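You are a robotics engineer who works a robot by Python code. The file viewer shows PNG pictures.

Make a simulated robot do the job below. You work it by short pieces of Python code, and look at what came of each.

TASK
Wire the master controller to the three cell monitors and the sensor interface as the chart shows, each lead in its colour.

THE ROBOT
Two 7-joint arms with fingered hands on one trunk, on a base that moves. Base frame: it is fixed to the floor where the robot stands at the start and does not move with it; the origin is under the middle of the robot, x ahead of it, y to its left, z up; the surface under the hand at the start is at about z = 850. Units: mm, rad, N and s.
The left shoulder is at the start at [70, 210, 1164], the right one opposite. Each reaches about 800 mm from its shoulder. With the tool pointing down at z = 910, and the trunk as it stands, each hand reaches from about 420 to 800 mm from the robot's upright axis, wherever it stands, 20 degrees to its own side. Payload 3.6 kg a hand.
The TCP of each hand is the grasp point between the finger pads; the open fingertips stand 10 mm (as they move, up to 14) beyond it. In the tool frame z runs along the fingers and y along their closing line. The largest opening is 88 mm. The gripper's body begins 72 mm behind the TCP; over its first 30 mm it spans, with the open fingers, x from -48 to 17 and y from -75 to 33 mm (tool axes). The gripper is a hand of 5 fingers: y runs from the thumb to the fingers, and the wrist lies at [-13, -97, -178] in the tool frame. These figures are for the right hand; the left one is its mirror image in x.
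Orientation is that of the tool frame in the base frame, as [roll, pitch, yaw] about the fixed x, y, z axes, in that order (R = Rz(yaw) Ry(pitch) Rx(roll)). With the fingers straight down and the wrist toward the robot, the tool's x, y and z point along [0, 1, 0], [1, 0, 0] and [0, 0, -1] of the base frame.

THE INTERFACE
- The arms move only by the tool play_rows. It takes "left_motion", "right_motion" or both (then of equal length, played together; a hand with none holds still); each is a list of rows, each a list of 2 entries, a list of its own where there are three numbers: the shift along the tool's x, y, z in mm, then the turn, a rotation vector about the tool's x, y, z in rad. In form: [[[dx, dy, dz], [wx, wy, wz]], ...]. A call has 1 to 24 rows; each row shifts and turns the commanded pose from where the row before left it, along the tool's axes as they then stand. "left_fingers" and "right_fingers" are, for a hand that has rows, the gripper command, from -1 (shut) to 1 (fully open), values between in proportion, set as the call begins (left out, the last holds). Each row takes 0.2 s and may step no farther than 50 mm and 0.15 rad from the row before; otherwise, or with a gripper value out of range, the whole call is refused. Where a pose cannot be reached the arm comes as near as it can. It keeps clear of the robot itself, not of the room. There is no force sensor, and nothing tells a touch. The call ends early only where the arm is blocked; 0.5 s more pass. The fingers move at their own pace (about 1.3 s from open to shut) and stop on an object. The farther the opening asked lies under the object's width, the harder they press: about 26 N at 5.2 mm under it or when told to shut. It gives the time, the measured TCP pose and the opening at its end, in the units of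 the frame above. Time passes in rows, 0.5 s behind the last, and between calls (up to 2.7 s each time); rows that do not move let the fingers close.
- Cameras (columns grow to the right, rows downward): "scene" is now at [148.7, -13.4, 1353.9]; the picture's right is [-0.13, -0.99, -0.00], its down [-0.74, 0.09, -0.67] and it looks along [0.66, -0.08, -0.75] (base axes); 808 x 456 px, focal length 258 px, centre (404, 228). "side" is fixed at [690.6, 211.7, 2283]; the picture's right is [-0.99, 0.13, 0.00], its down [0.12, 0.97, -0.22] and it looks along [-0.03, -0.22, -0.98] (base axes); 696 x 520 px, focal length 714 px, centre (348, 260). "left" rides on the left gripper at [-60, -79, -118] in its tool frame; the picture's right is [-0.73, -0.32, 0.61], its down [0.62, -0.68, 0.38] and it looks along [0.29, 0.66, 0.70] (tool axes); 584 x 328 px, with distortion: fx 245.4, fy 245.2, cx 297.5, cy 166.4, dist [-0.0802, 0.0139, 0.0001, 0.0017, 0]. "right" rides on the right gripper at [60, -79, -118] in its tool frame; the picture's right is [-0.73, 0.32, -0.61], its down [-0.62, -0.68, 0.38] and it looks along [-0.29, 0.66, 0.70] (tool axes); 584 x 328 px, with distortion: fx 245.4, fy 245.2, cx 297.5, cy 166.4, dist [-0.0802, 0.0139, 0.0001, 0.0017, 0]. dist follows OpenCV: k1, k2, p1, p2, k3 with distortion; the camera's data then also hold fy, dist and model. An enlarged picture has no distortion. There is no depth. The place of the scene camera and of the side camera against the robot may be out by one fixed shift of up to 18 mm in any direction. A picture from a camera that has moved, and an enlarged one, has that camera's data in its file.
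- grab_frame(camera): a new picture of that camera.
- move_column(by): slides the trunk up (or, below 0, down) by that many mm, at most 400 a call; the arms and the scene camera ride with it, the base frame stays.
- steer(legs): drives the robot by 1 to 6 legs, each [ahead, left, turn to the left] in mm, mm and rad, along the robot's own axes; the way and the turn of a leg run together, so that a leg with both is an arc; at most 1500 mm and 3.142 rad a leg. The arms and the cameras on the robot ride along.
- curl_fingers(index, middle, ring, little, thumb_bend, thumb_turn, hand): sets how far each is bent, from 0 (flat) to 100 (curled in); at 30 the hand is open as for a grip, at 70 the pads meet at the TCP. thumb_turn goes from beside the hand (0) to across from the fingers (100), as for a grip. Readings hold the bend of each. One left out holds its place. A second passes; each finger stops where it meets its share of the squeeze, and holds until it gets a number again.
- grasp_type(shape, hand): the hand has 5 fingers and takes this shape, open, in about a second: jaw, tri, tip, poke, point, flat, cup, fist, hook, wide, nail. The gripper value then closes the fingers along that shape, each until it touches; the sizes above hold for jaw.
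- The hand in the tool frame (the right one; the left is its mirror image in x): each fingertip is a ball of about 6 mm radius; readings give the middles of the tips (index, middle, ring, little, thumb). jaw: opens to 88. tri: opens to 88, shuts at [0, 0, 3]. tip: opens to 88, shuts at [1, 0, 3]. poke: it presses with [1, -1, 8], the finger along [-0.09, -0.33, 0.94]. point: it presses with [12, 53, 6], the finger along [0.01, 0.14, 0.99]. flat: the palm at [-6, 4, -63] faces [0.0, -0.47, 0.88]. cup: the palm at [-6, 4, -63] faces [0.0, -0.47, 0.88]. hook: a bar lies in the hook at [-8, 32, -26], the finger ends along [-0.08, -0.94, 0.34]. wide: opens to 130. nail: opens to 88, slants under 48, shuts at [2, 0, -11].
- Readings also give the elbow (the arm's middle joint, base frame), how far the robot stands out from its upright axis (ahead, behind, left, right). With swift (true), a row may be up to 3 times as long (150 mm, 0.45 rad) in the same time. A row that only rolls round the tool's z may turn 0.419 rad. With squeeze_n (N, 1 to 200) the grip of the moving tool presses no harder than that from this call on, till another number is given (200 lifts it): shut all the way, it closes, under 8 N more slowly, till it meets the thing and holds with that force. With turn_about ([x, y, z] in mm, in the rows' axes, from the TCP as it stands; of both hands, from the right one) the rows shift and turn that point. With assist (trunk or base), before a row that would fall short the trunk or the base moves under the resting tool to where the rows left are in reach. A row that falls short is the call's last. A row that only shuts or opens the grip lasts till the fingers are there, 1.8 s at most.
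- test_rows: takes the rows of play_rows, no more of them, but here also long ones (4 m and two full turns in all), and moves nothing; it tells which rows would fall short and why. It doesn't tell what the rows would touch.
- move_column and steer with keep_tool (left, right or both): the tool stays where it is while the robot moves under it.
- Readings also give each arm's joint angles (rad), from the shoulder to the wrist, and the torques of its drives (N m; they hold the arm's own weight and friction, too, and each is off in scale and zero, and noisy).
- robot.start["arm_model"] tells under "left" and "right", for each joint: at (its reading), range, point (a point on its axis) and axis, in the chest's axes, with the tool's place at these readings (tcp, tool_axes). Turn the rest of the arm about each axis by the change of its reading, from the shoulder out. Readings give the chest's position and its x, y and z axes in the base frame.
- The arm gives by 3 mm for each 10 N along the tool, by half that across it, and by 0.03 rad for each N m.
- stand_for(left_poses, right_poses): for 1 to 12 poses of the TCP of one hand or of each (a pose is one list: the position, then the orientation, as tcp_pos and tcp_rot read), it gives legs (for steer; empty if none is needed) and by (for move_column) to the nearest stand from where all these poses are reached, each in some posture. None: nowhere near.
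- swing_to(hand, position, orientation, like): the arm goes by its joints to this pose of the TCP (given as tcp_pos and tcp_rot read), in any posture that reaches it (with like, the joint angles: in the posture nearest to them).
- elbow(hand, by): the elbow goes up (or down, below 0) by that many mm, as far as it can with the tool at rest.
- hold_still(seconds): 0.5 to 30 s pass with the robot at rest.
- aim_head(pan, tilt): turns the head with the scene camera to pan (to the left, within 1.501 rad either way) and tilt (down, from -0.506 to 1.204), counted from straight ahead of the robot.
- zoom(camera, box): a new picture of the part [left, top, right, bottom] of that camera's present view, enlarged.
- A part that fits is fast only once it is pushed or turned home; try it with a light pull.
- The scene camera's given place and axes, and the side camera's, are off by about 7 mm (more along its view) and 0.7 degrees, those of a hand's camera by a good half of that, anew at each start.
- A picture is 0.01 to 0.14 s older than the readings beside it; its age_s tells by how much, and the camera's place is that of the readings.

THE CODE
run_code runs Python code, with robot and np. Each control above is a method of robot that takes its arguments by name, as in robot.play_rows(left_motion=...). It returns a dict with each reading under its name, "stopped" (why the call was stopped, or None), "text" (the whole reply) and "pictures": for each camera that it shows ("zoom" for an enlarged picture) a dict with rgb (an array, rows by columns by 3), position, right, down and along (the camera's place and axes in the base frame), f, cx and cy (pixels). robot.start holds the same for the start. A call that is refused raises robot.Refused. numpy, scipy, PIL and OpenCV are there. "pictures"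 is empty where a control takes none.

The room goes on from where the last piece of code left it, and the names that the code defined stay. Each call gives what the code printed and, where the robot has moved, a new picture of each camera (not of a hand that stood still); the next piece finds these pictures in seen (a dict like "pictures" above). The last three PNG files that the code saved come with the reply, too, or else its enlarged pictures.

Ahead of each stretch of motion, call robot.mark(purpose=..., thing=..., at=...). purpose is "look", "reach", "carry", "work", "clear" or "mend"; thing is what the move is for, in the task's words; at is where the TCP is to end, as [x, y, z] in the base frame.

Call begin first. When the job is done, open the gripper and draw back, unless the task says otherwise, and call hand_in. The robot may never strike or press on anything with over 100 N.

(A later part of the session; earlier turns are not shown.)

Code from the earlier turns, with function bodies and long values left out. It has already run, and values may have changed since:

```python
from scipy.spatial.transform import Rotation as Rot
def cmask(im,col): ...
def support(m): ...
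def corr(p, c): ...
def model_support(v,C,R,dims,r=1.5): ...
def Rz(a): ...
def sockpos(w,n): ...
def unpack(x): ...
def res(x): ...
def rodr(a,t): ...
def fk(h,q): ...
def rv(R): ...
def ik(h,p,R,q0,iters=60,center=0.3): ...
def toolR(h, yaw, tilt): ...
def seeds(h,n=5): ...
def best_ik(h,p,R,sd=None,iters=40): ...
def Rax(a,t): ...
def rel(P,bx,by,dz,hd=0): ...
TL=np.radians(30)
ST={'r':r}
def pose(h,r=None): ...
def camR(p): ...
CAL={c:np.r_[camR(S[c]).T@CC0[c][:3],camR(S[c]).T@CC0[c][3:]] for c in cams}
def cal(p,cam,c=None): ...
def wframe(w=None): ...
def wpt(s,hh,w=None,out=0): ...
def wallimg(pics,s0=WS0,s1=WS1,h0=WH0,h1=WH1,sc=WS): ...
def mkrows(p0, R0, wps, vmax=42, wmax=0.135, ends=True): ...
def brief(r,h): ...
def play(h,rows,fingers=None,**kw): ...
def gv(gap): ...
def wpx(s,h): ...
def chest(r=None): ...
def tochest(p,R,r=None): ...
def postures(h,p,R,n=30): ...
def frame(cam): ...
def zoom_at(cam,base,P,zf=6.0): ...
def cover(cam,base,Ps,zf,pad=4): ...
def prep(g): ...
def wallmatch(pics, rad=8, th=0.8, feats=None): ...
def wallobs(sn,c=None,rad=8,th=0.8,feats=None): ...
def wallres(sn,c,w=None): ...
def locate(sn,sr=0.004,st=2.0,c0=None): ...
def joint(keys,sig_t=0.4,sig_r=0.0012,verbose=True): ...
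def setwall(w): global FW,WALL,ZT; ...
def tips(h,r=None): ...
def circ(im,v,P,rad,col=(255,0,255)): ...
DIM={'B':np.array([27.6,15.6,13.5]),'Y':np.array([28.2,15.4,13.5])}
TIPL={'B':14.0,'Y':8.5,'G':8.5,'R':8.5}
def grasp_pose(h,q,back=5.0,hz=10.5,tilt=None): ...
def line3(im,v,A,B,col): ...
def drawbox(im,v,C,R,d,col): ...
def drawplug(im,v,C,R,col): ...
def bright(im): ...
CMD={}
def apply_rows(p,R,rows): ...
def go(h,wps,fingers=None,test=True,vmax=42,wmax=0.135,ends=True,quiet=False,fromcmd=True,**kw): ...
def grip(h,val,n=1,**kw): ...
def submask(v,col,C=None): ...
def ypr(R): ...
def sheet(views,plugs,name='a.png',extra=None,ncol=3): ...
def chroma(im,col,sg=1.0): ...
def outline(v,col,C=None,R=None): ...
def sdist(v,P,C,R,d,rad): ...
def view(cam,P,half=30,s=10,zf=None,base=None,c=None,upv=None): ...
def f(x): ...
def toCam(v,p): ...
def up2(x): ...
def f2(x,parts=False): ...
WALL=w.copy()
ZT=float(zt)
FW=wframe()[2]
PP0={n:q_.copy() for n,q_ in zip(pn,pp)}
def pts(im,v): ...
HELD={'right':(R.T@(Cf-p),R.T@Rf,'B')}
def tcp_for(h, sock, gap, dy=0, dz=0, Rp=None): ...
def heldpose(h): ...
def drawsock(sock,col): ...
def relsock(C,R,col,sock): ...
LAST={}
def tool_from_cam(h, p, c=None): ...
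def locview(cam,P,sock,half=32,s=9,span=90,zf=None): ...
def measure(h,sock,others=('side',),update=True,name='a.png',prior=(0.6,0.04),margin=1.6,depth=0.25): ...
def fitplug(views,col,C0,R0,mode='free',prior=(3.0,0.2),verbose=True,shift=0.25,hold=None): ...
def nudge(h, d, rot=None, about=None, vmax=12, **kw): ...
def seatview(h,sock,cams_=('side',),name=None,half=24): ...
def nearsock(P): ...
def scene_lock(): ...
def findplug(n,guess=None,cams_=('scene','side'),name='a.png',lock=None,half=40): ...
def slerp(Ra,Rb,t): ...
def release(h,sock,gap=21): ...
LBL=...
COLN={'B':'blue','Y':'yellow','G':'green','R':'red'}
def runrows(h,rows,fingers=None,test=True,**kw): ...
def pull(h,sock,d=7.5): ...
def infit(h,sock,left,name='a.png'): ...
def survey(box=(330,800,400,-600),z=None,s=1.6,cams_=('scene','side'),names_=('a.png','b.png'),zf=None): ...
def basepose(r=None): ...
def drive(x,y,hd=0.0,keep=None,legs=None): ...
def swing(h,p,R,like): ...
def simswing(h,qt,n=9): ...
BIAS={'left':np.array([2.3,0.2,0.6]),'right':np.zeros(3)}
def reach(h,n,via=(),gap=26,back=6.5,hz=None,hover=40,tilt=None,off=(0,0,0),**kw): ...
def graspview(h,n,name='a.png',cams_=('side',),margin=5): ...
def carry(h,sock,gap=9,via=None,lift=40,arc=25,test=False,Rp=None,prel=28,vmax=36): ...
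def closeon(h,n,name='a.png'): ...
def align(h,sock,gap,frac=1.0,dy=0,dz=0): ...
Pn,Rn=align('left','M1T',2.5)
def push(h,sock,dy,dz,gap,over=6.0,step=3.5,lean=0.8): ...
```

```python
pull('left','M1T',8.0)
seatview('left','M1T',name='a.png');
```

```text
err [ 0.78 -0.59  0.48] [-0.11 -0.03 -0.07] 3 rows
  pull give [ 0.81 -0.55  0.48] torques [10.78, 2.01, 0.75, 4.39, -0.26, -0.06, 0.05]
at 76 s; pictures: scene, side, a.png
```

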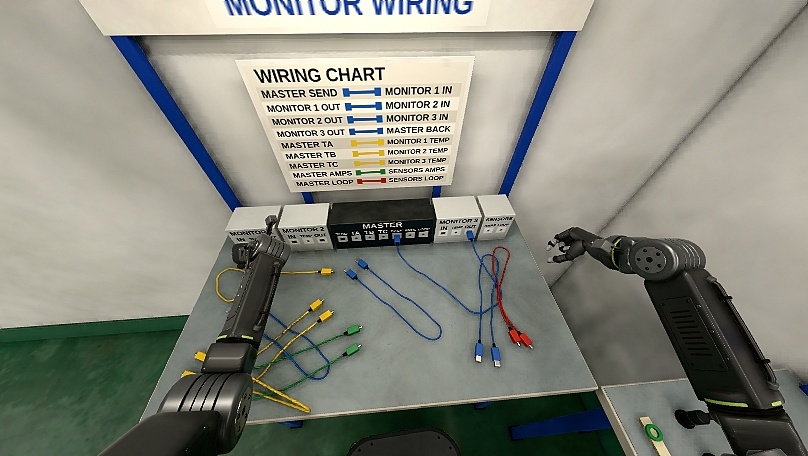

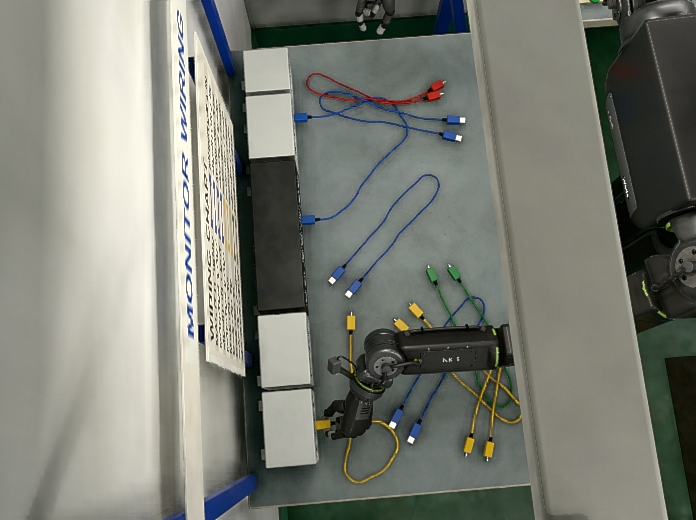

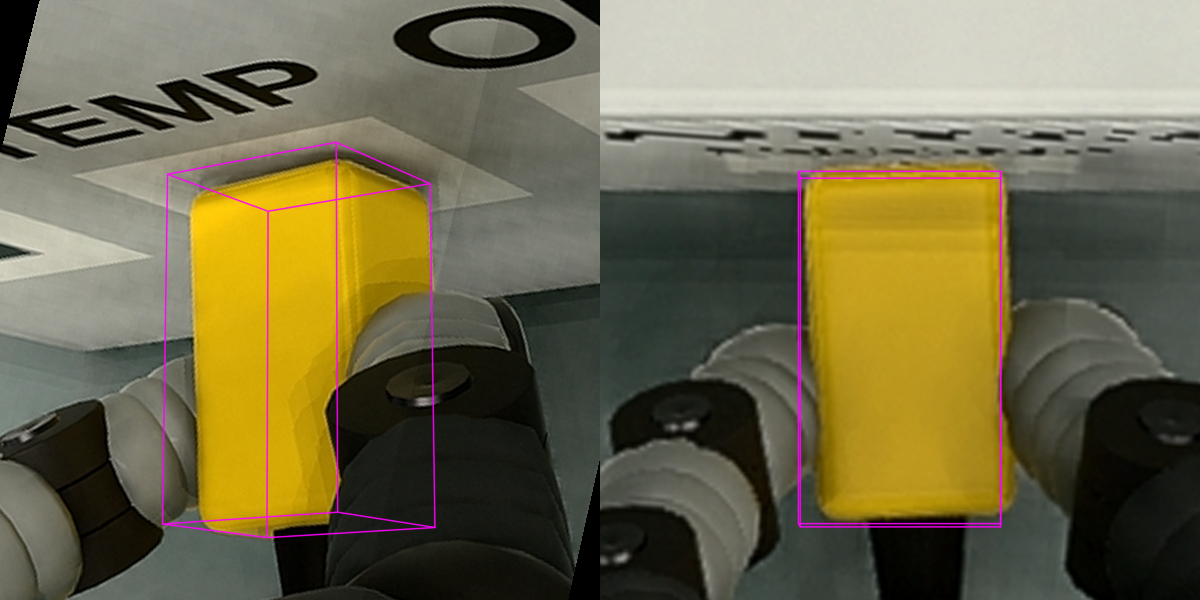

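```python
via=release('left','M1T')
go('left',via+[(np.array([570,190,1040.]),toolR('left',np.radians(-65),TL))])
seatview(None,'M1T',('scene','side'),'b.png',half=30)
robot.mark(purpose='reach',thing='plug of the red lead',at=[430,-448,861])
drive(110,-185,25,keep='right')
print(pose('right')[0],CMD['right'][0],ST['r']['right_joint angles'])
survey((370,520,-360,-520),s=5,names_=('a.png','c.png'));
```

```text
released gap 19.4 [744.6, 224.5, 902.0]
left pos [570.1, 191.2, 1040.6] gap 20.7 q [-0.173, 0.899, 0.131, 2.154, 0.759, -1.072, 1.025] stopped None base [101.4, -131.9, 0.001] chest [103.1, -129.5, 1315.7]
  err [0.1 1.2 0.6] [0.33 0.19 0.09] 12 rows
base [ 107.2 -179.7] heading 24.95 stopped None
   left reading-cmd [ 3.75 -5.2   0.2 ]
[ 561.3 -517.  1010.5] [ 563.75 -520.12 1010.  ] [-0.764, 0.356, 1.014, 2.168, 1.087, -1.059, 0.435]
at 84 s; pictures: scene, left, side, b.png, a.png, c.png
```

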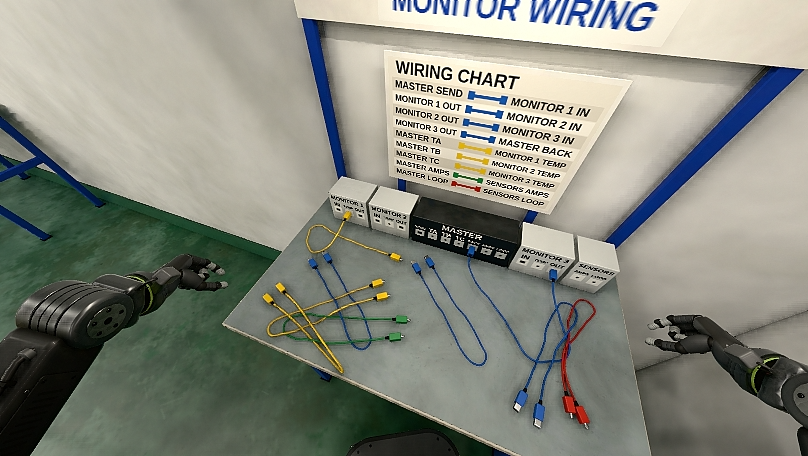

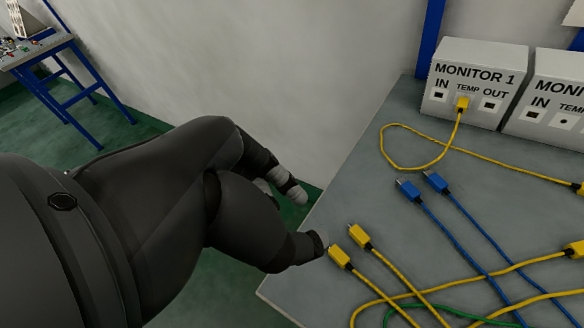

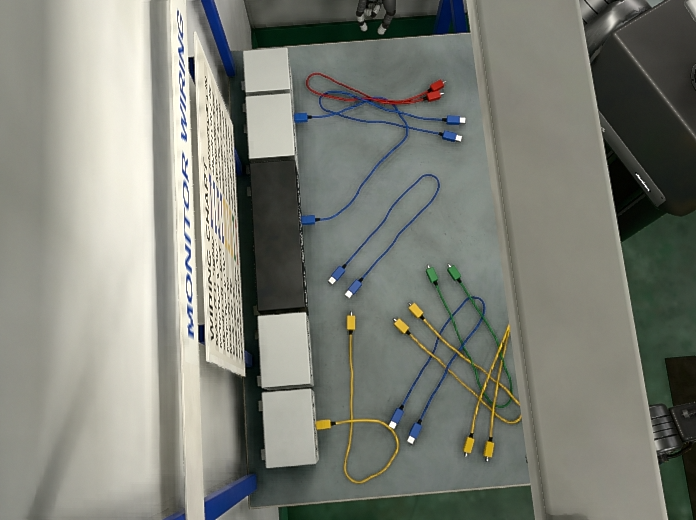

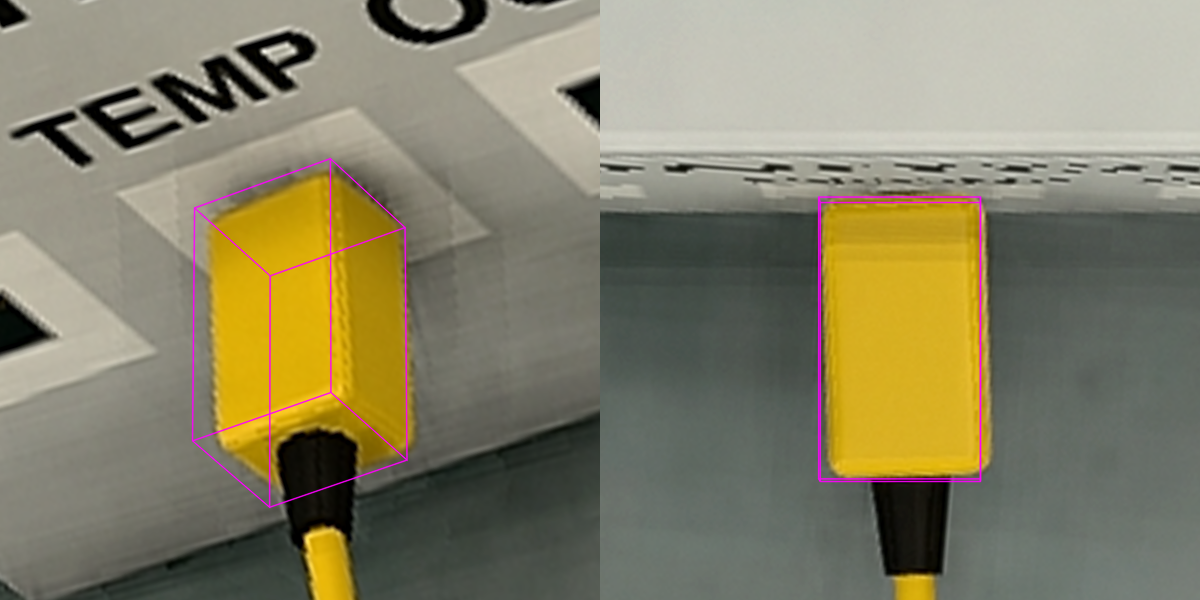

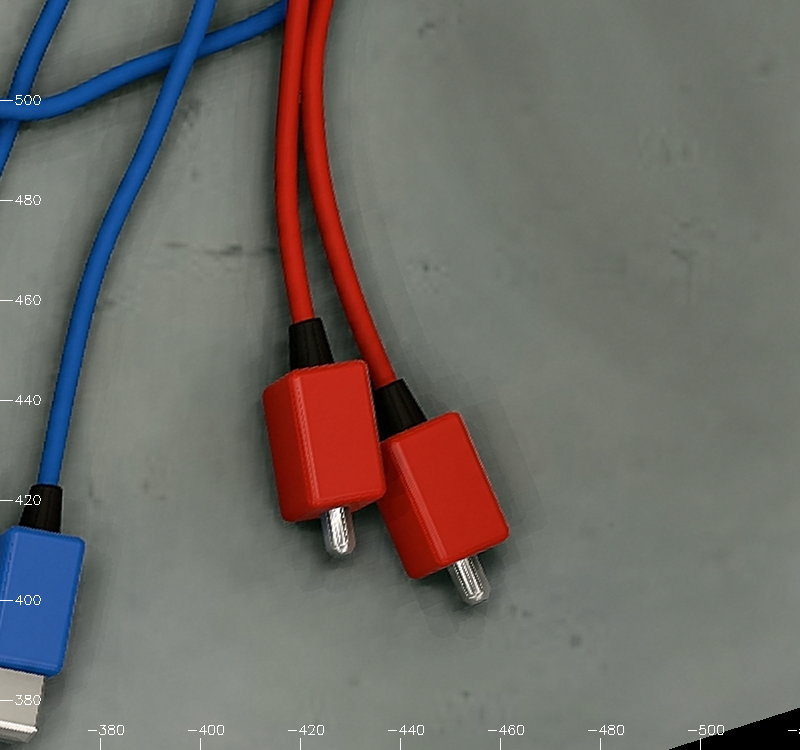

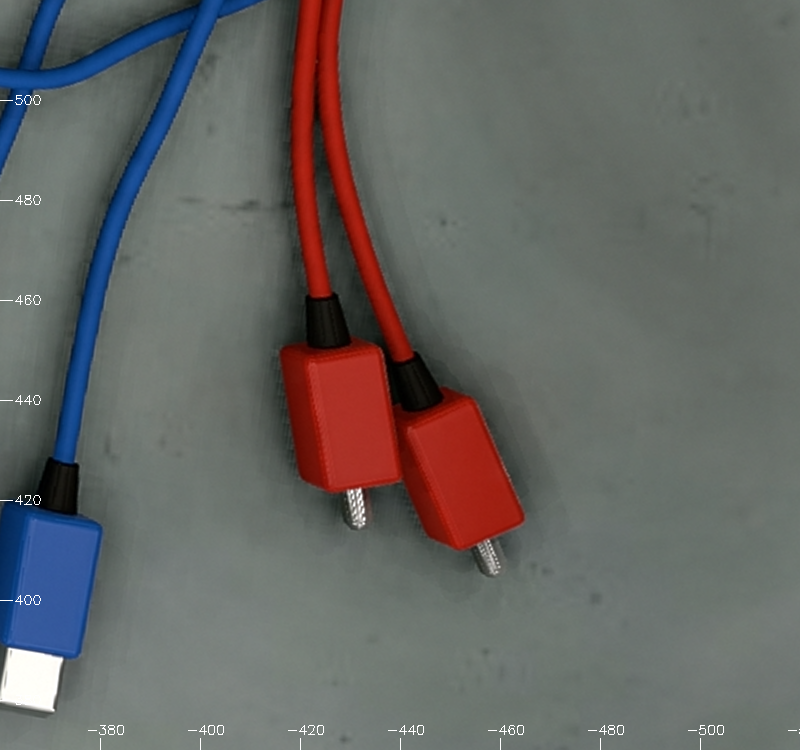

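```python
CMD['left']=pose('left'); CMD['right']=pose('right'); print(ST['r']['robot x, y, heading'],ST['r']['chest axes'])
def scene_lock(rad=10):
    base=frame('scene'); t=cover('scene',base,[wpt(a,b) for a in(-20,780) for b in(-18,62)],4,0)
    sn=dict(cam='scene',base=base,t=t,r=ST['r']); m=wallobs(sn,rad=rad,th=0.85)
    if len(m)<5: print('  scene: no lock',len(m)); return base,None
    c,e=locate(sn,0.001,4); m=wallobs(sn,c,rad=3,th=0.85); c,e=locate(sn,0.001,4)
    print('  scene feats',len(m),'rms',round(e,2),'corr',c[3:]-CAL['scene'][3:],np.degrees(c[:3]-CAL['scene'][:3])); return base,c
LK=scene_lock()
res=[]
for n in('Ra','Rb'):
    q=PP0[n]; C=np.array([q[0],q[1],ZT+7.1]); R=Rz(q[2])
    vs=[view('scene',C,40,7.5,base=LK[0],c=LK[1]),view('side',C,40,7.5)]
    for mg in(2.0,1.0):
        for v in vs: v['margin']=mg
        C,R=fitplug(vs,'R',C,R,mode='table',prior=(1,0.1))
    PP0[n]=np.array([C[0],C[1],np.radians(ypr(R)[0]%360)]); print(n,C,ypr(R)); res.append((C,R,'R'))
def ex(im,v):
    for s_ in(10,-3):
        for sgn,l in((-1,15.5),(1,23)): circ(im,v,C+R@[s_,sgn*l,0.5],6.2,(0,255,0))
sheet(vs,res,extra=ex)
Pg,Rg=grasp_pose('right',PP0['Rb']); postures('right',Pg,Rg,20)
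```

```text
[107.2, -179.7, 0.432] [[0.9067, 0.4218, -0.0005], [-0.4218, 0.9067, 0.0], [0.0005, 0.0002, 1.0]]
  scene feats 47 rms 0.05 corr [ 3.51 -3.75  3.26] [-0.01  0.08 -0.08]
  fit [('scene', 241, 0.08), ('side', 234, 0.08)] shifts [-0.05 -0.07  0.05 -0.05]
  fit [('scene', 243, 0.08), ('side', 228, 0.07)] shifts [-0.05 -0.08  0.06 -0.06]
Ra [ 437.62 -427.22  857.38] [-170.82    0.      0.  ]
  fit [('scene', 266, 0.07), ('side', 252, 0.07)] shifts [ 0.04 -0.03  0.05  0.01]
  fit [('scene', 264, 0.07), ('side', 249, 0.07)] shifts [ 0.04 -0.04  0.05  0.01]
Rb [ 426.85 -449.02  857.38] [-156.47    0.      0.  ]
   0.32 [ 0.51  1.4  -1.46  1.61 -0.95  1.1   1.49] elbow [ 219. -689. 1246.]
   0.3 [ 0.37  1.39 -1.3   1.61  2.16 -1.12 -1.63] elbow [ 213. -689. 1242.]
   0.26 [ 0.14  1.37 -1.03  1.61 -1.04  1.16  1.54] elbow [ 203. -688. 1234.]
   0.24 [ 0.06  1.36 -0.93  1.61  2.08 -1.17 -1.59] elbow [ 199. -688. 1230.]
   0.1 [1.34 0.22 2.47 1.61 1.21 1.3  0.08] elbow [ 459. -476. 1227.]
at 84 s; pictures: a.png
```

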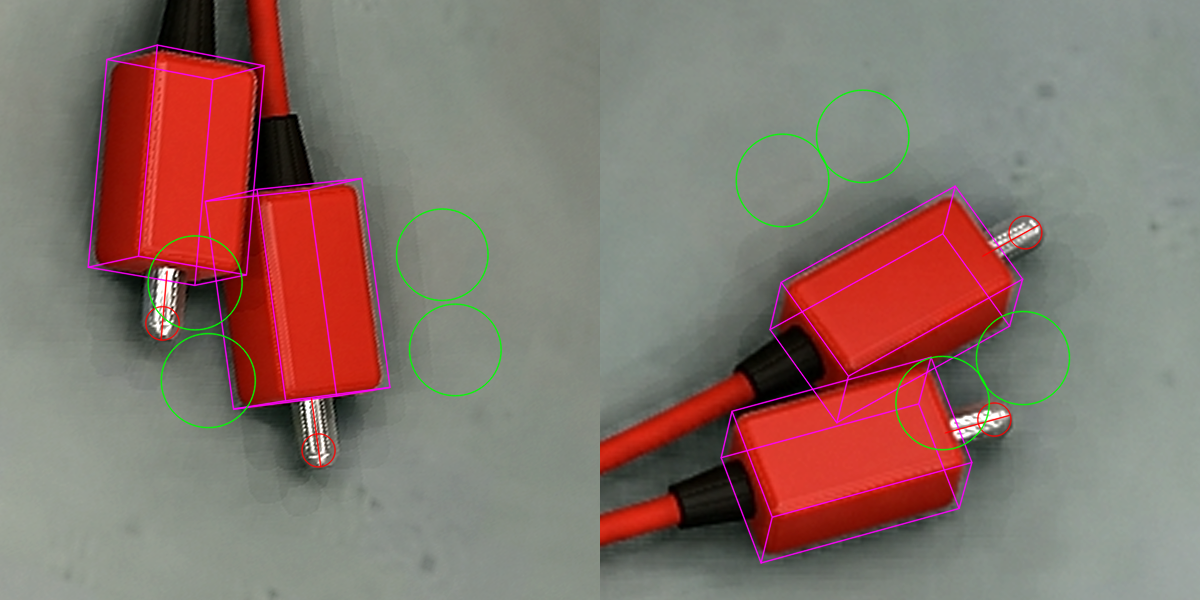

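```python
q=PP0['Rb']; fR=Rz(q[2])
Pg,Rg=grasp_pose('right',q,6.5,10.3); Ph=Pg+fR@[24,2.5,0]+[0,0,55]
qt,err,mg,_=ik('right',*tochest(Ph,Rg),[0.06,1.36,-0.93,1.61,2.08,-1.17,-1.59],center=0.3); print(qt,err,mg.min())
simswing('right',qt)
for P_ in (Pg+fR@[24,2.5,0],Pg): print(ik('right',*tochest(P_,Rg),qt,center=0)[:2])
```

```text
[ 0.06  1.59 -0.99  1.82  2.2  -1.09 -1.62] 8.697084081302209e-08 0.3251850080513017
  tcp [ 558. -518. 1011.] wrist [ 433. -579. 1159.] elbow [ 149. -539. 1103.]
  tcp [ 579. -417.  996.] wrist [ 489. -528. 1141.] elbow [ 201. -556. 1098.]
  tcp [ 569. -339.  984.] wrist [ 527. -475. 1127.] elbow [ 251. -569. 1104.]
  tcp [ 542. -290.  968.] wrist [ 548. -431. 1114.] elbow [ 296. -579. 1119.]
  tcp [ 508. -274.  949.] wrist [ 557. -402. 1099.] elbow [ 336. -588. 1143.]
  tcp [ 476. -289.  929.] wrist [ 559. -394. 1082.] elbow [ 368. -596. 1174.]
  tcp [ 450. -330.  914.] wrist [ 556. -410. 1067.] elbow [ 390. -603. 1211.]
  tcp [ 429. -389.  909.] wrist [ 552. -449. 1059.] elbow [ 402. -610. 1253.]
  tcp [ 412. -458.  916.] wrist [ 542. -507. 1063.] elbow [ 403. -616. 1297.]
(array([ 0.05,  1.42, -1.  ,  1.65,  2.12, -1.1 , -1.64]), np.float64(2.1418552495323452e-07))
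(array([ 0.08,  1.36, -0.95,  1.6 ,  2.08, -1.18, -1.59]), np.float64(3.331292008737417e-07))
at 84 s; pictures: none, as the robot has not moved
```

```python
swing('right',Ph,Rg,qt)
def hoverbias(h,n,name='a.png',cams_=('side',),others=(),margin=6):
    q=PP0[n]; C=np.array([q[0],q[1],ZT+7.1]); R=Rz(q[2])
    v=view(h,C,45,300/45,zf=2.5); v['margin']=margin
    C1,R1=fitplug([v],n[0],C,R,mode='table',shift=0.02,verbose=False); v['margin']=1.5
    C1,R1=fitplug([v],n[0],C1,R1,prior=(1.5,0.015),shift=0.02)
    pw,Rw=tool_from_cam(h,v['tiles'][0]); b=pw+(C-C1)-CMD[h][0]
    print('  true TCP - cmd',b,' dyaw',(ypr(R1)[0]-np.degrees(q[2])+180)%360-180)
    tp=tips(h); vs=[v]+[view(cam,(tp[0]+tp[4])/2,45,300/45) for cam in cams_]
    def ex(im,u):
        pts(im,u)
        for t_ in(tp[0],tp[4]): circ(im,u,t_,6)
    sheet(vs,[(C1,R1,n[0])],name,extra=ex); return b
hoverbias('right','Rb',margin=2.5)
```

```text
right pos [410.7, -457.8, 915.2] gap 19.0 q [-0.045, 1.606, -0.909, 1.838, 2.217, -1.065, -1.623] stopped None base [107.2, -179.7, 0.432] chest [110.0, -181.6, 1313.6]
  err [-1.1   0.5  -0.38] [-0.15  0.02 -0.21]
  fit [('right', 120, 0.1)] shifts [0. 0.]
  true TCP - cmd [ 1.85  2.   -1.14]  dyaw -0.5452982968767515
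at 87 s; pictures: scene, right, side, a.png
```

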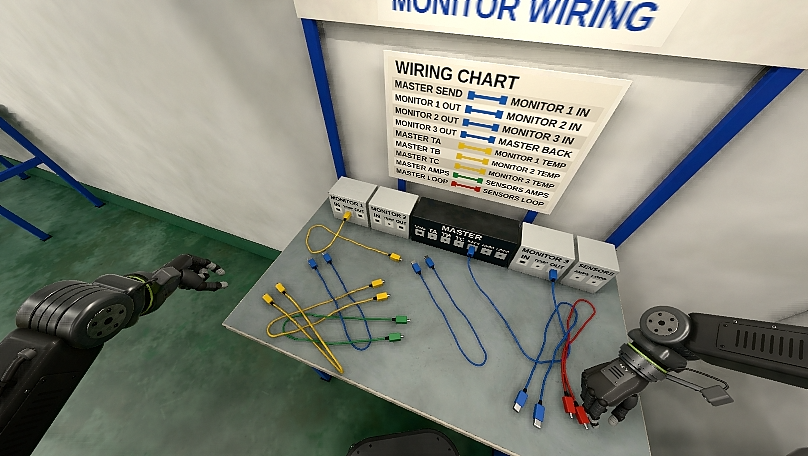

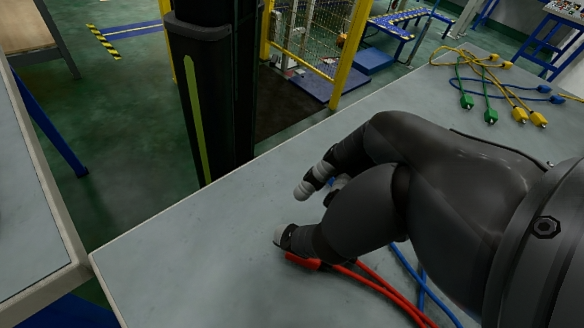

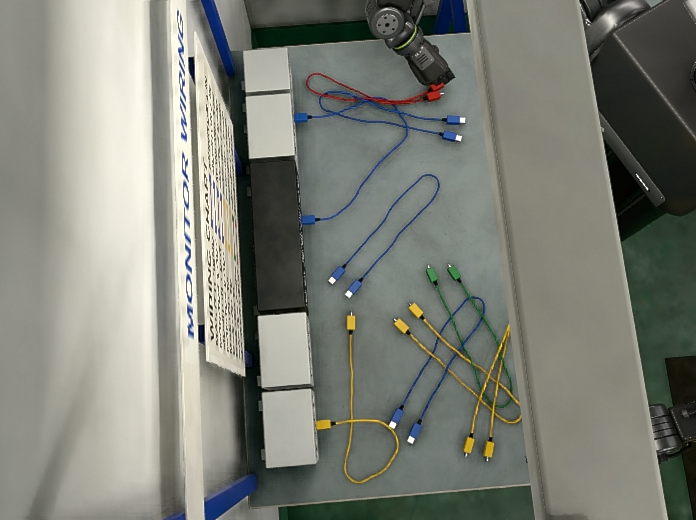

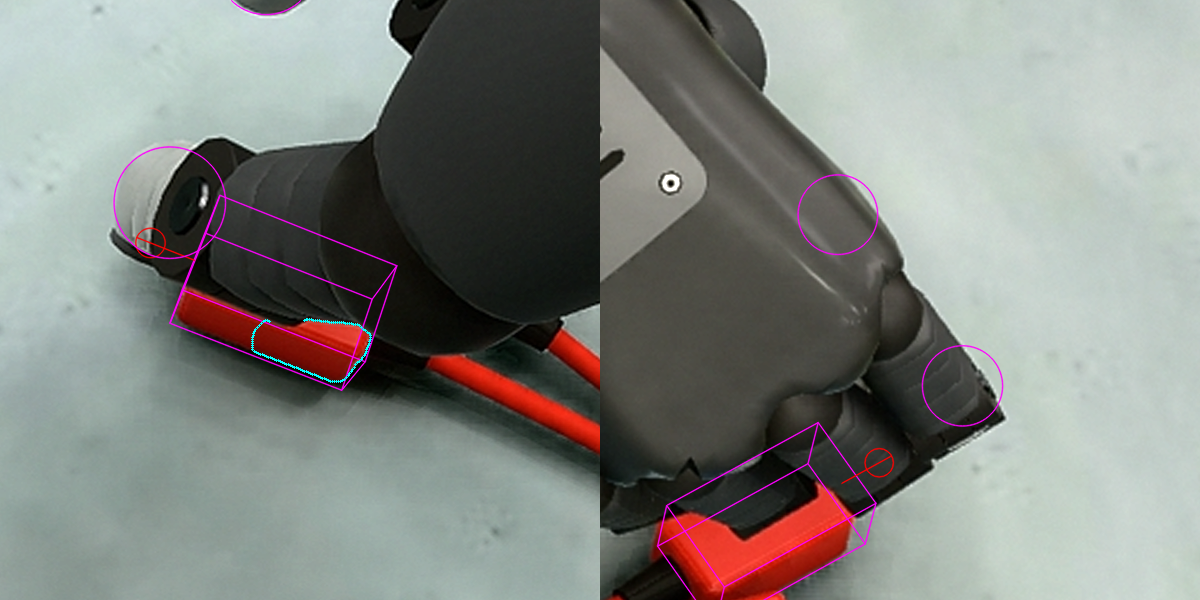

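```python
BIAS['right']=np.array([1.6,1.6,-0.6])
robot.mark(purpose='reach',thing='plug of the red lead',at=Pg.tolist())
b=BIAS['right']; A=Pg+fR@[23,2.5,0.5]-b; B=Pg+fR@[0,2.0,0]-b; p0,R0=CMD['right']
wp=[p0+(A-p0)*t for t in(0.25,0.55,0.8,0.95)]+[A+(B-A)*t for t in(0.1,0.35,0.6,0.85,1.0)]
rows=[];pp_=p0
for w_ in wp: rows.append([(R0.T@(w_-pp_)).tolist(),[0,0,0]]); pp_=w_
runrows('right',rows,gv(26))
graspview('right','Rb',cams_=('scene',),margin=3)
```

```text
right pos [432.5, -449.9, 862.3] gap 23.9 q [0.08, 1.382, -0.976, 1.613, 2.098, -1.152, -1.609] stopped None base [107.2, -179.7, 0.432] chest [110.2, -180.9, 1316.4]
  fit [('right', 175, 0.04)] shifts [-0. -0.]
  plug in tool [1.96 3.99 5.53] | plug minus TCP (plug axes) [ 4.45 -4.01 -3.81] | seen minus known [-0.63  0.3   1.05] dyaw -360.9
at 90 s; pictures: scene, right, side, a.png
```

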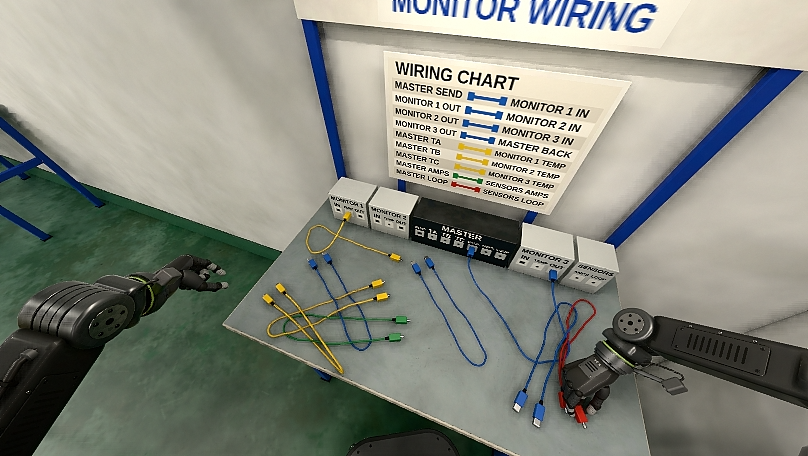

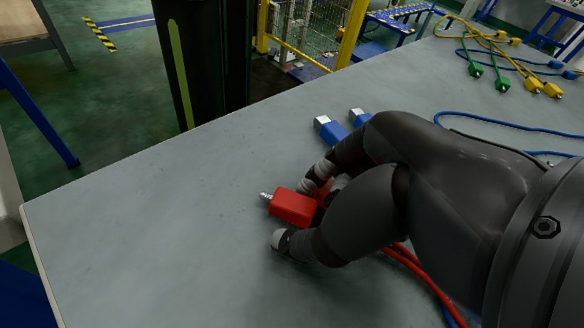

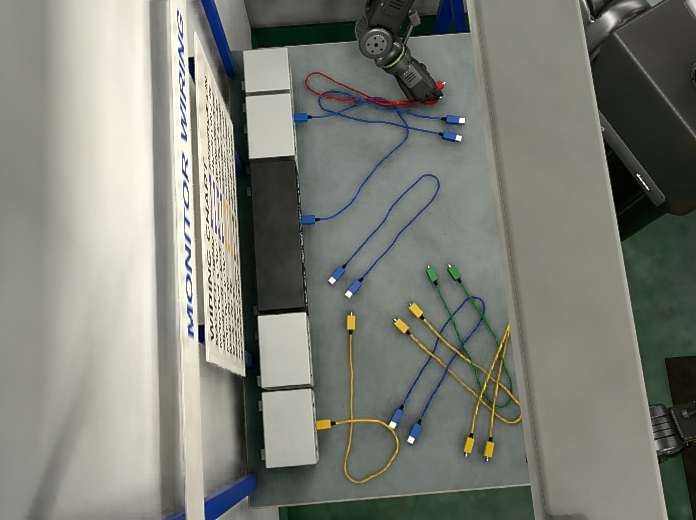

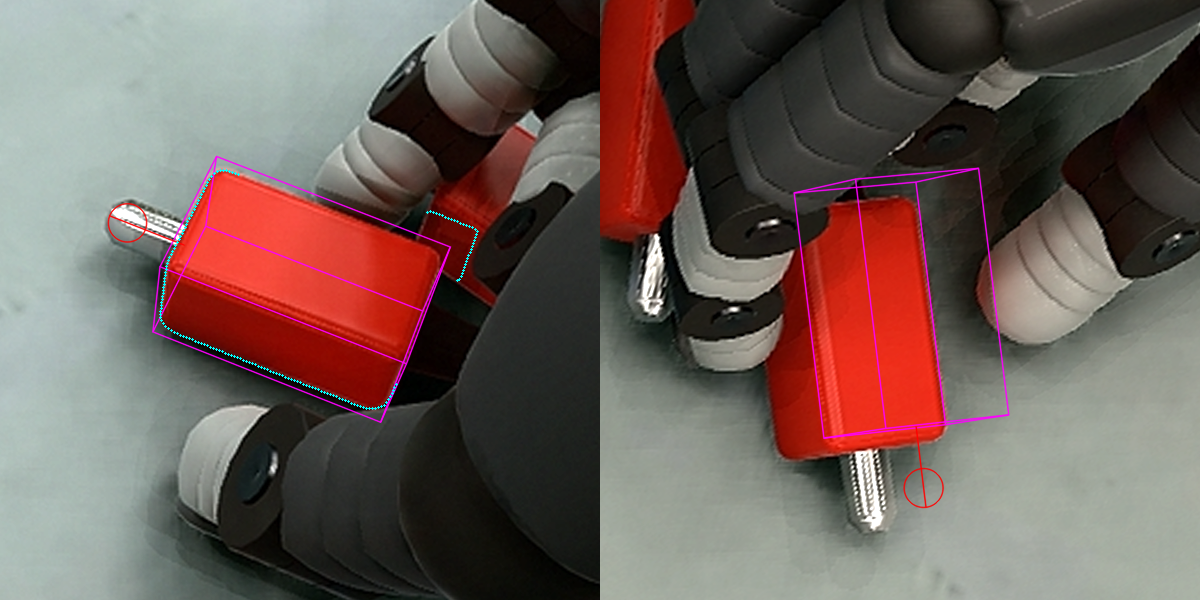

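```python
p,R=CMD['right']; go('right',[(p+fR@[-1.5,-3.2,-0.5],R)],quiet=True)
c,Rh,col=LAST['gv']; LAST['gv']=(c+np.array([1.5,-3.2,0.3]),Rh,col)
closeon('right','Rb','a.png')
def via_turn(y0,path):
    # waypoints (position, plug direction in degrees) for a long turn
    def f(p,R,pre,Rs): return [(p+[0,0,45],R)]+[(np.array(P,float),Rz(np.radians(a)-y0)@R) for P,a in path]
    return f
rowsR=carry('right','SL',gap=10,via=via_turn(q[2],[([470,-470,925],160),([530,-480,935],110),([590,-485,930],60),([645,-490,915],20)]),test=True)
print(len(rowsR))
def testrows(h,rows):
    rr=rows
    while len(rr)>24:
        out=[]
        for i in range(0,len(rr),2):
            p,R=apply_rows(np.zeros(3),np.eye(3),rr[i:i+2]); out.append([p.tolist(),rv(R).tolist()])
        rr=out
    t=robot.test_rows(**{h+'_motion':rr}); print(t['text'])
testrows('right',rowsR)
```

```text
err [1.1  0.23 0.02] [-0.15  0.02 -0.21] 1 rows
gap 7.4 tips [0.3, 9.3, 4.4] [0.0, -11.9, 3.2] pos [433.0, -446.2, 860.6] None
  fit [('right', 131, 0.05)] shifts [ 0. -0.]
  held [ 3.22 -0.53  5.36] was [3.46 0.79 5.83] turned [0.17 1.85 0.91]
37
right hand would fall short: row 13, 14, 15, 16, 17, 18, 19 (row 13: joint 1, 5 at its end (1 is at the shoulder); short by 3.0 mm and 0.035 rad; another posture of the arm reaches the last pose; with assist the robot looks for a place from which the rows are in reach)
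right fingertips at the last pose, as now bent (base frame): [[695.0, -507.0, 901.0], [664.0, -492.0, 938.0], [650.0, -489.0, 935.0], [639.0, -487.0, 935.0], [696.0, -485.0, 902.0]]
at 92 s; pictures: scene, right, side, a.png
```

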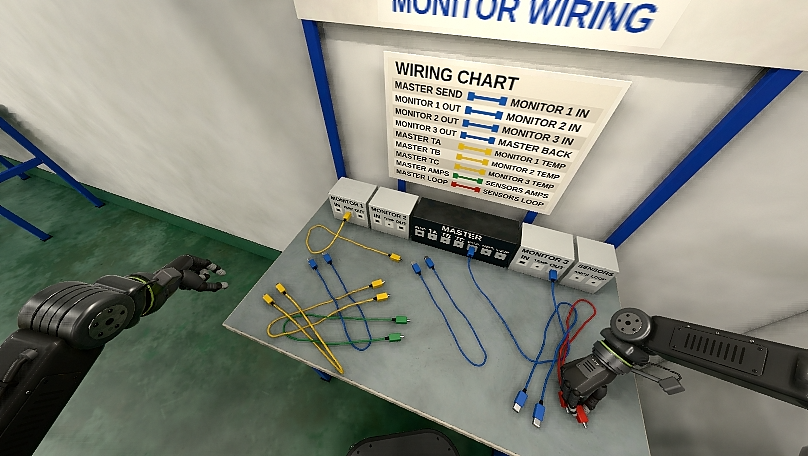

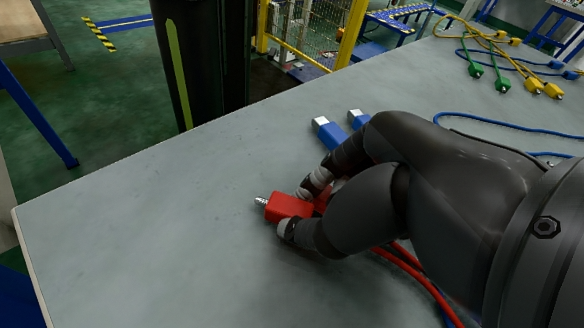

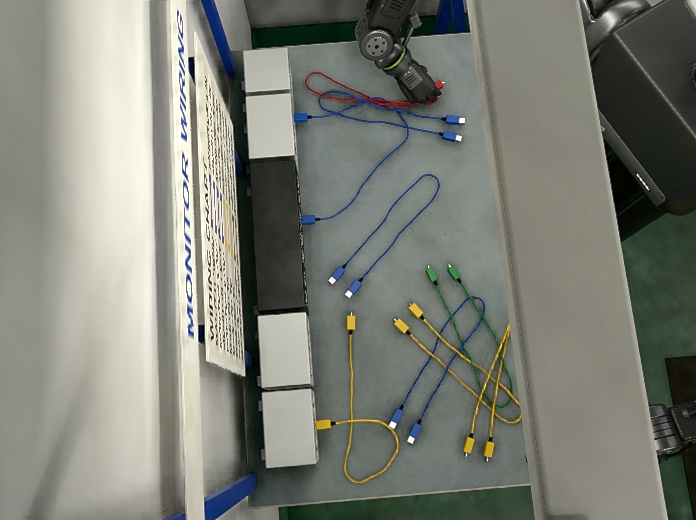

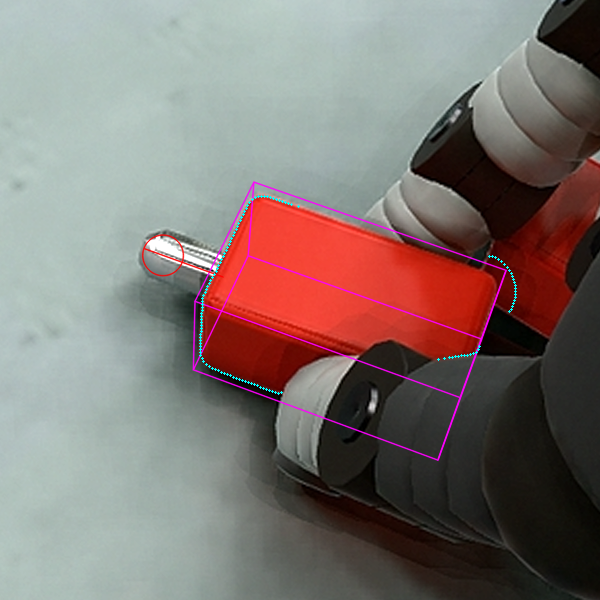

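```python
def simpath(h,qa,qb,n=7):
    c,M=chest()
    for t in np.linspace(0,1,n):
        p,R,_,Pn=fk(h,qa+(qb-qa)*t); R=M@R; f=R@HELD[h][1][:,0] if h in HELD else R[:,0]
        print('  tcp',(M@p+c).round(),'dir',np.degrees(np.arctan2(f[1],f[0])).round(),'pitch',np.degrees(np.arcsin(f[2])).round())
p,R=CMD['right']; qc=np.array(ST['r']['right_joint angles'])
P1=p+[8,-12,50]; R1=Rz(np.radians(-12))@R
q1=ik('right',*tochest(P1,R1),qc,center=0)[0]; print(q1)
P2=np.array([520,-510,925.]); R2=Rz(np.radians(120)-q[2])@R
q2,err,mg,_=ik('right',*tochest(P2,R2),[-0.7,0.7,0.62,1.71,1.77,-1.17,-0.65],center=0.1); print(q2,err,mg.min())
P3=np.array([630,-505,920.]); R3=Rz(np.radians(35)-q[2])@R
q3,err,mg,_=ik('right',*tochest(P3,R3),[-0.15,0.09,0.66,1.93,-0.13,-1.11,1.17],center=0.1); print(q3,err,mg.min())
simpath('right',q1,q2); print(); simpath('right',q2,q3)
Ps,Rs=tcp_for('right','SL',0); print(ik('right',*tochest(Ps,Rs),q3,center=0)[:3])
```

```text
[ 0.01  1.57 -0.95  1.7   2.37 -1.05 -1.63]
[-0.81  0.65  0.77  1.64  1.78 -1.19 -0.69] 0.012781656799172782 0.2210854310423107
[-0.4   0.18  0.68  2.01  0.14 -1.01  1.1 ] 9.296646322704324e-06 0.4015296812281106
  tcp [ 440. -458.  911.] dir -168.0 pitch -2.0
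  tcp [ 462. -400.  903.] dir -172.0 pitch -4.0
  tcp [ 485. -361.  904.] dir -179.0 pitch -5.0
  tcp [ 508. -350.  910.] dir 170.0 pitch -4.0
  tcp [ 528. -371.  915.] dir 156.0 pitch -3.0
  tcp [ 536. -426.  919.] dir 139.0 pitch -2.0
  tcp [ 520. -510.  925.] dir 120.0 pitch -2.0

  tcp [ 520. -510.  925.] dir 120.0 pitch -2.0
  tcp [ 525. -506.  902.] dir 109.0 pitch -4.0
  tcp [ 537. -503.  886.] dir 97.0 pitch -7.0
  tcp [ 556. -501.  878.] dir 82.0 pitch -10.0
  tcp [ 580. -501.  881.] dir 67.0 pitch -11.0
  tcp [ 606. -502.  895.] dir 51.0 pitch -9.0
  tcp [ 630. -505.  920.] dir 35.0 pitch -2.0
(array([ 0.14, -0.03,  0.68,  1.69, -0.69, -1.17,  1.62]), np.float64(3.1136058095672672e-06), array([1.29, 0.37, 1.89, 0.83, 2.17, 0.25, 1.38]))
at 92 s; pictures: none, as the robot has not moved
```

```python
robot.mark(purpose='carry',thing='red lead to SENSORS LOOP',at=tcp_for('right','SL',10)[0].tolist())
P1=p+[12,-45,58]
go('right',[(p+[2,-4,25],R),(P1,R1)],vmax=25)
q1=np.array(ST['r']['right_joint angles'])
P2=np.array([520,-550,942.]); q2,err,mg,_=ik('right',*tochest(P2,R2),q2,center=0.1); print(q2,err,mg.min())
P3=np.array([630,-510,932.]); q3,err,mg,_=ik('right',*tochest(P3,R3),q3,center=0.1); print(q3,err,mg.min())
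simpath('right',q1,q2); print(); simpath('right',q2,q3)
```

```text
right pos [445.3, -490.3, 918.6] gap 9.2 q [0.005, 1.632, -0.991, 1.658, 2.443, -1.084, -1.738] stopped None base [107.2, -179.7, 0.432] chest [110.5, -181.0, 1316.4]
  err [ 1.2   1.03 -0.08] [-0.27 -0.09  0.24] 4 rows
[-0.85  0.71  0.85  1.54  1.86 -1.26 -0.76] 0.01687311415188323 0.1503219619483167
[-0.42  0.22  0.69  2.04  0.17 -1.04  1.13] 1.0721206372533647e-05 0.3726776297886918
  tcp [ 442. -489.  920.] dir -168.0 pitch -3.0
  tcp [ 469. -430.  909.] dir -171.0 pitch -4.0
  tcp [ 494. -390.  909.] dir -178.0 pitch -5.0
  tcp [ 518. -379.  915.] dir 171.0 pitch -5.0
  tcp [ 537. -403.  922.] dir 157.0 pitch -3.0
  tcp [ 542. -462.  930.] dir 140.0 pitch -2.0
  tcp [ 520. -550.  942.] dir 120.0 pitch -2.0

  tcp [ 520. -550.  942.] dir 120.0 pitch -2.0
  tcp [ 519. -541.  914.] dir 110.0 pitch -4.0
  tcp [ 528. -533.  893.] dir 97.0 pitch -7.0
  tcp [ 547. -525.  883.] dir 83.0 pitch -11.0
  tcp [ 573. -519.  885.] dir 67.0 pitch -13.0
  tcp [ 602. -514.  901.] dir 51.0 pitch -10.0
  tcp [ 630. -510.  932.] dir 35.0 pitch -2.0
at 94 s; pictures: scene, right, side
```

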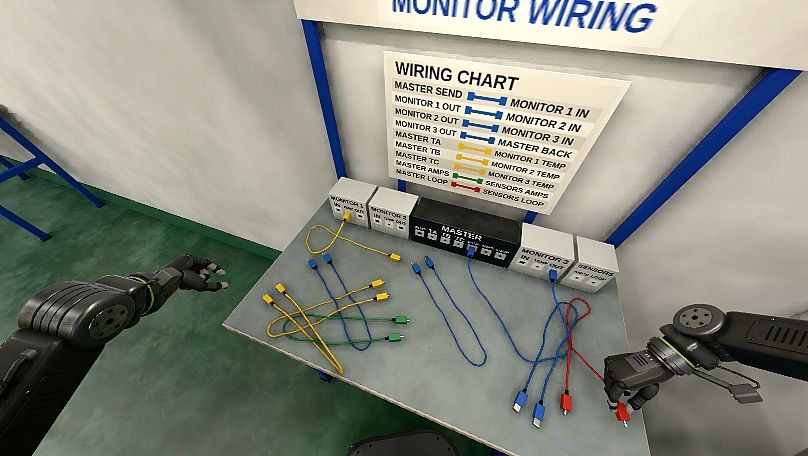

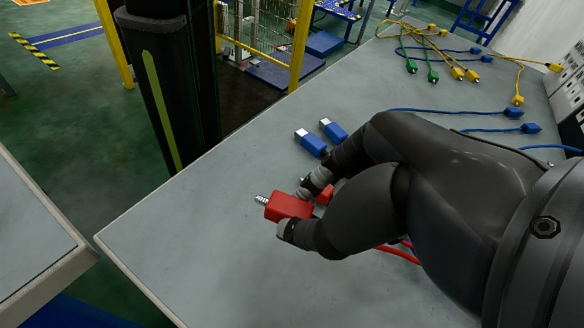

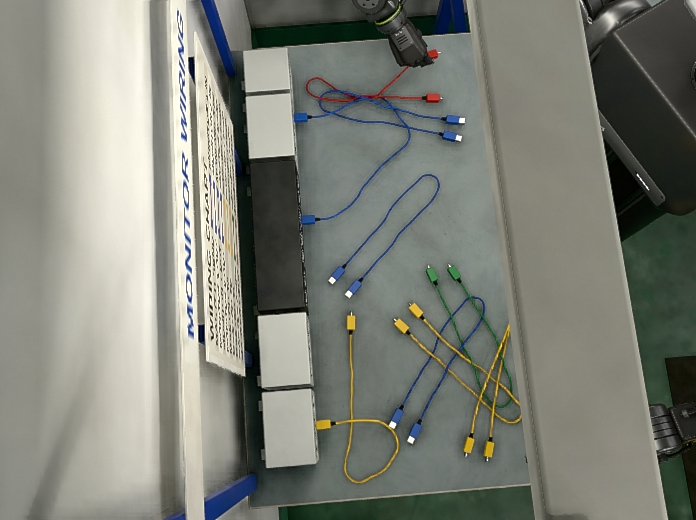

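```python
P2=np.array([520,-530,945.]); q2,err,mg,_=ik('right',*tochest(P2,R2),[-0.7,0.6,0.75,1.6,1.75,-1.2,-0.7],center=0.05); print(q2,err,mg.min())
swing('right',P2,R2,q2)
def via2(p,R,pre,Rs): return [(np.array([590,-510,935.]),slerp(R,Rs,0.45)),(np.array([640,-500,920.]),slerp(R,Rs,0.8))]
rowsR=carry('right','SL',gap=10,via=via2,test=True); testrows('right',rowsR)
```

```text
[-0.84  0.68  0.85  1.63  1.82 -1.24 -0.7 ] 5.991181154568962e-06 0.1694271631401285
right pos [519.5, -530.3, 944.0] gap 7.9 q [-0.86, 0.675, 0.853, 1.642, 1.831, -1.236, -0.7] stopped None base [107.2, -179.7, 0.432] chest [110.0, -182.3, 1313.8]
  err [-0.5 -0.3 -1. ] [ 0.08 -0.21  0.02]
every row is in reach
right fingertips at the last pose, as now bent (base frame): [[695.0, -507.0, 902.0], [661.0, -493.0, 943.0], [647.0, -491.0, 939.0], [636.0, -490.0, 938.0], [697.0, -485.0, 903.0]]
at 100 s; pictures: scene, right, side
```

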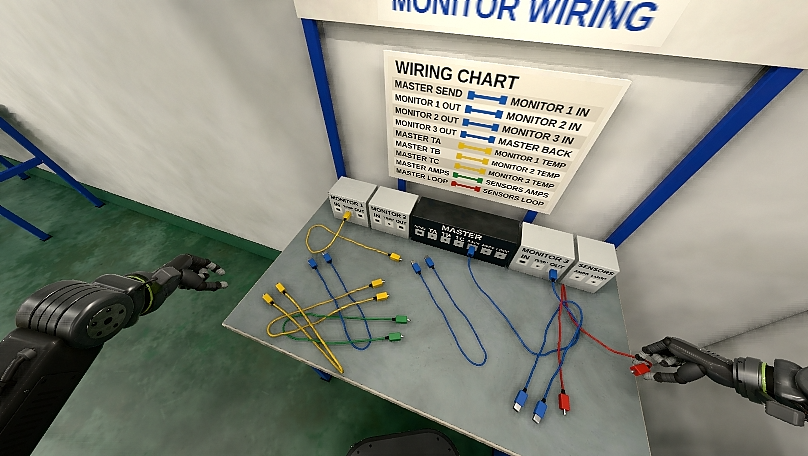

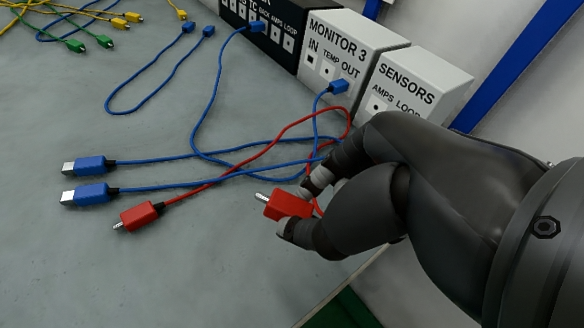

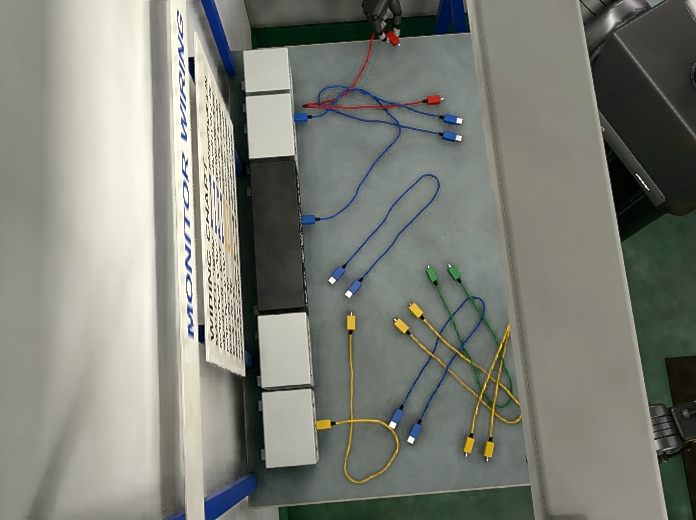

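```python
def via2(p,R,pre,Rs): return [(np.array([565,-475,948.]),slerp(R,Rs,0.35)),(np.array([630,-475,935.]),slerp(R,Rs,0.75))]
BIAS['right']=np.array([1.0,1.0,-0.5])
carry('right','SL',gap=11,via=via2)
measure('right','SL',prior=(1.2,0.08),margin=2.5,depth=0.5)
```

```text
right pos [692.9, -494.9, 904.1] gap 9.9 q [0.005, 0.084, 0.527, 1.751, -0.593, -1.29, 1.759] stopped None base [107.2, -179.7, 0.432] chest [109.5, -181.9, 1314.3]
   right wall feats 6 rms 0.07 corr [ 0.4   0.47 -0.61] [-0.06 -0.1   0.03]
  as held: [-11.66   0.14   0.66] [-0.23  0.   -0.06]
  fit [('right', 193, 0.04)] shifts [0. 0.]
  TIP vs socket [-11.47   0.07   2.45] ypr [ 0.93 -4.82 -1.19] | moved in hand [0.15 0.54 0.29] turned [-1.08 -4.83  1.11]
at 107 s; pictures: scene, right, side, a.png
```

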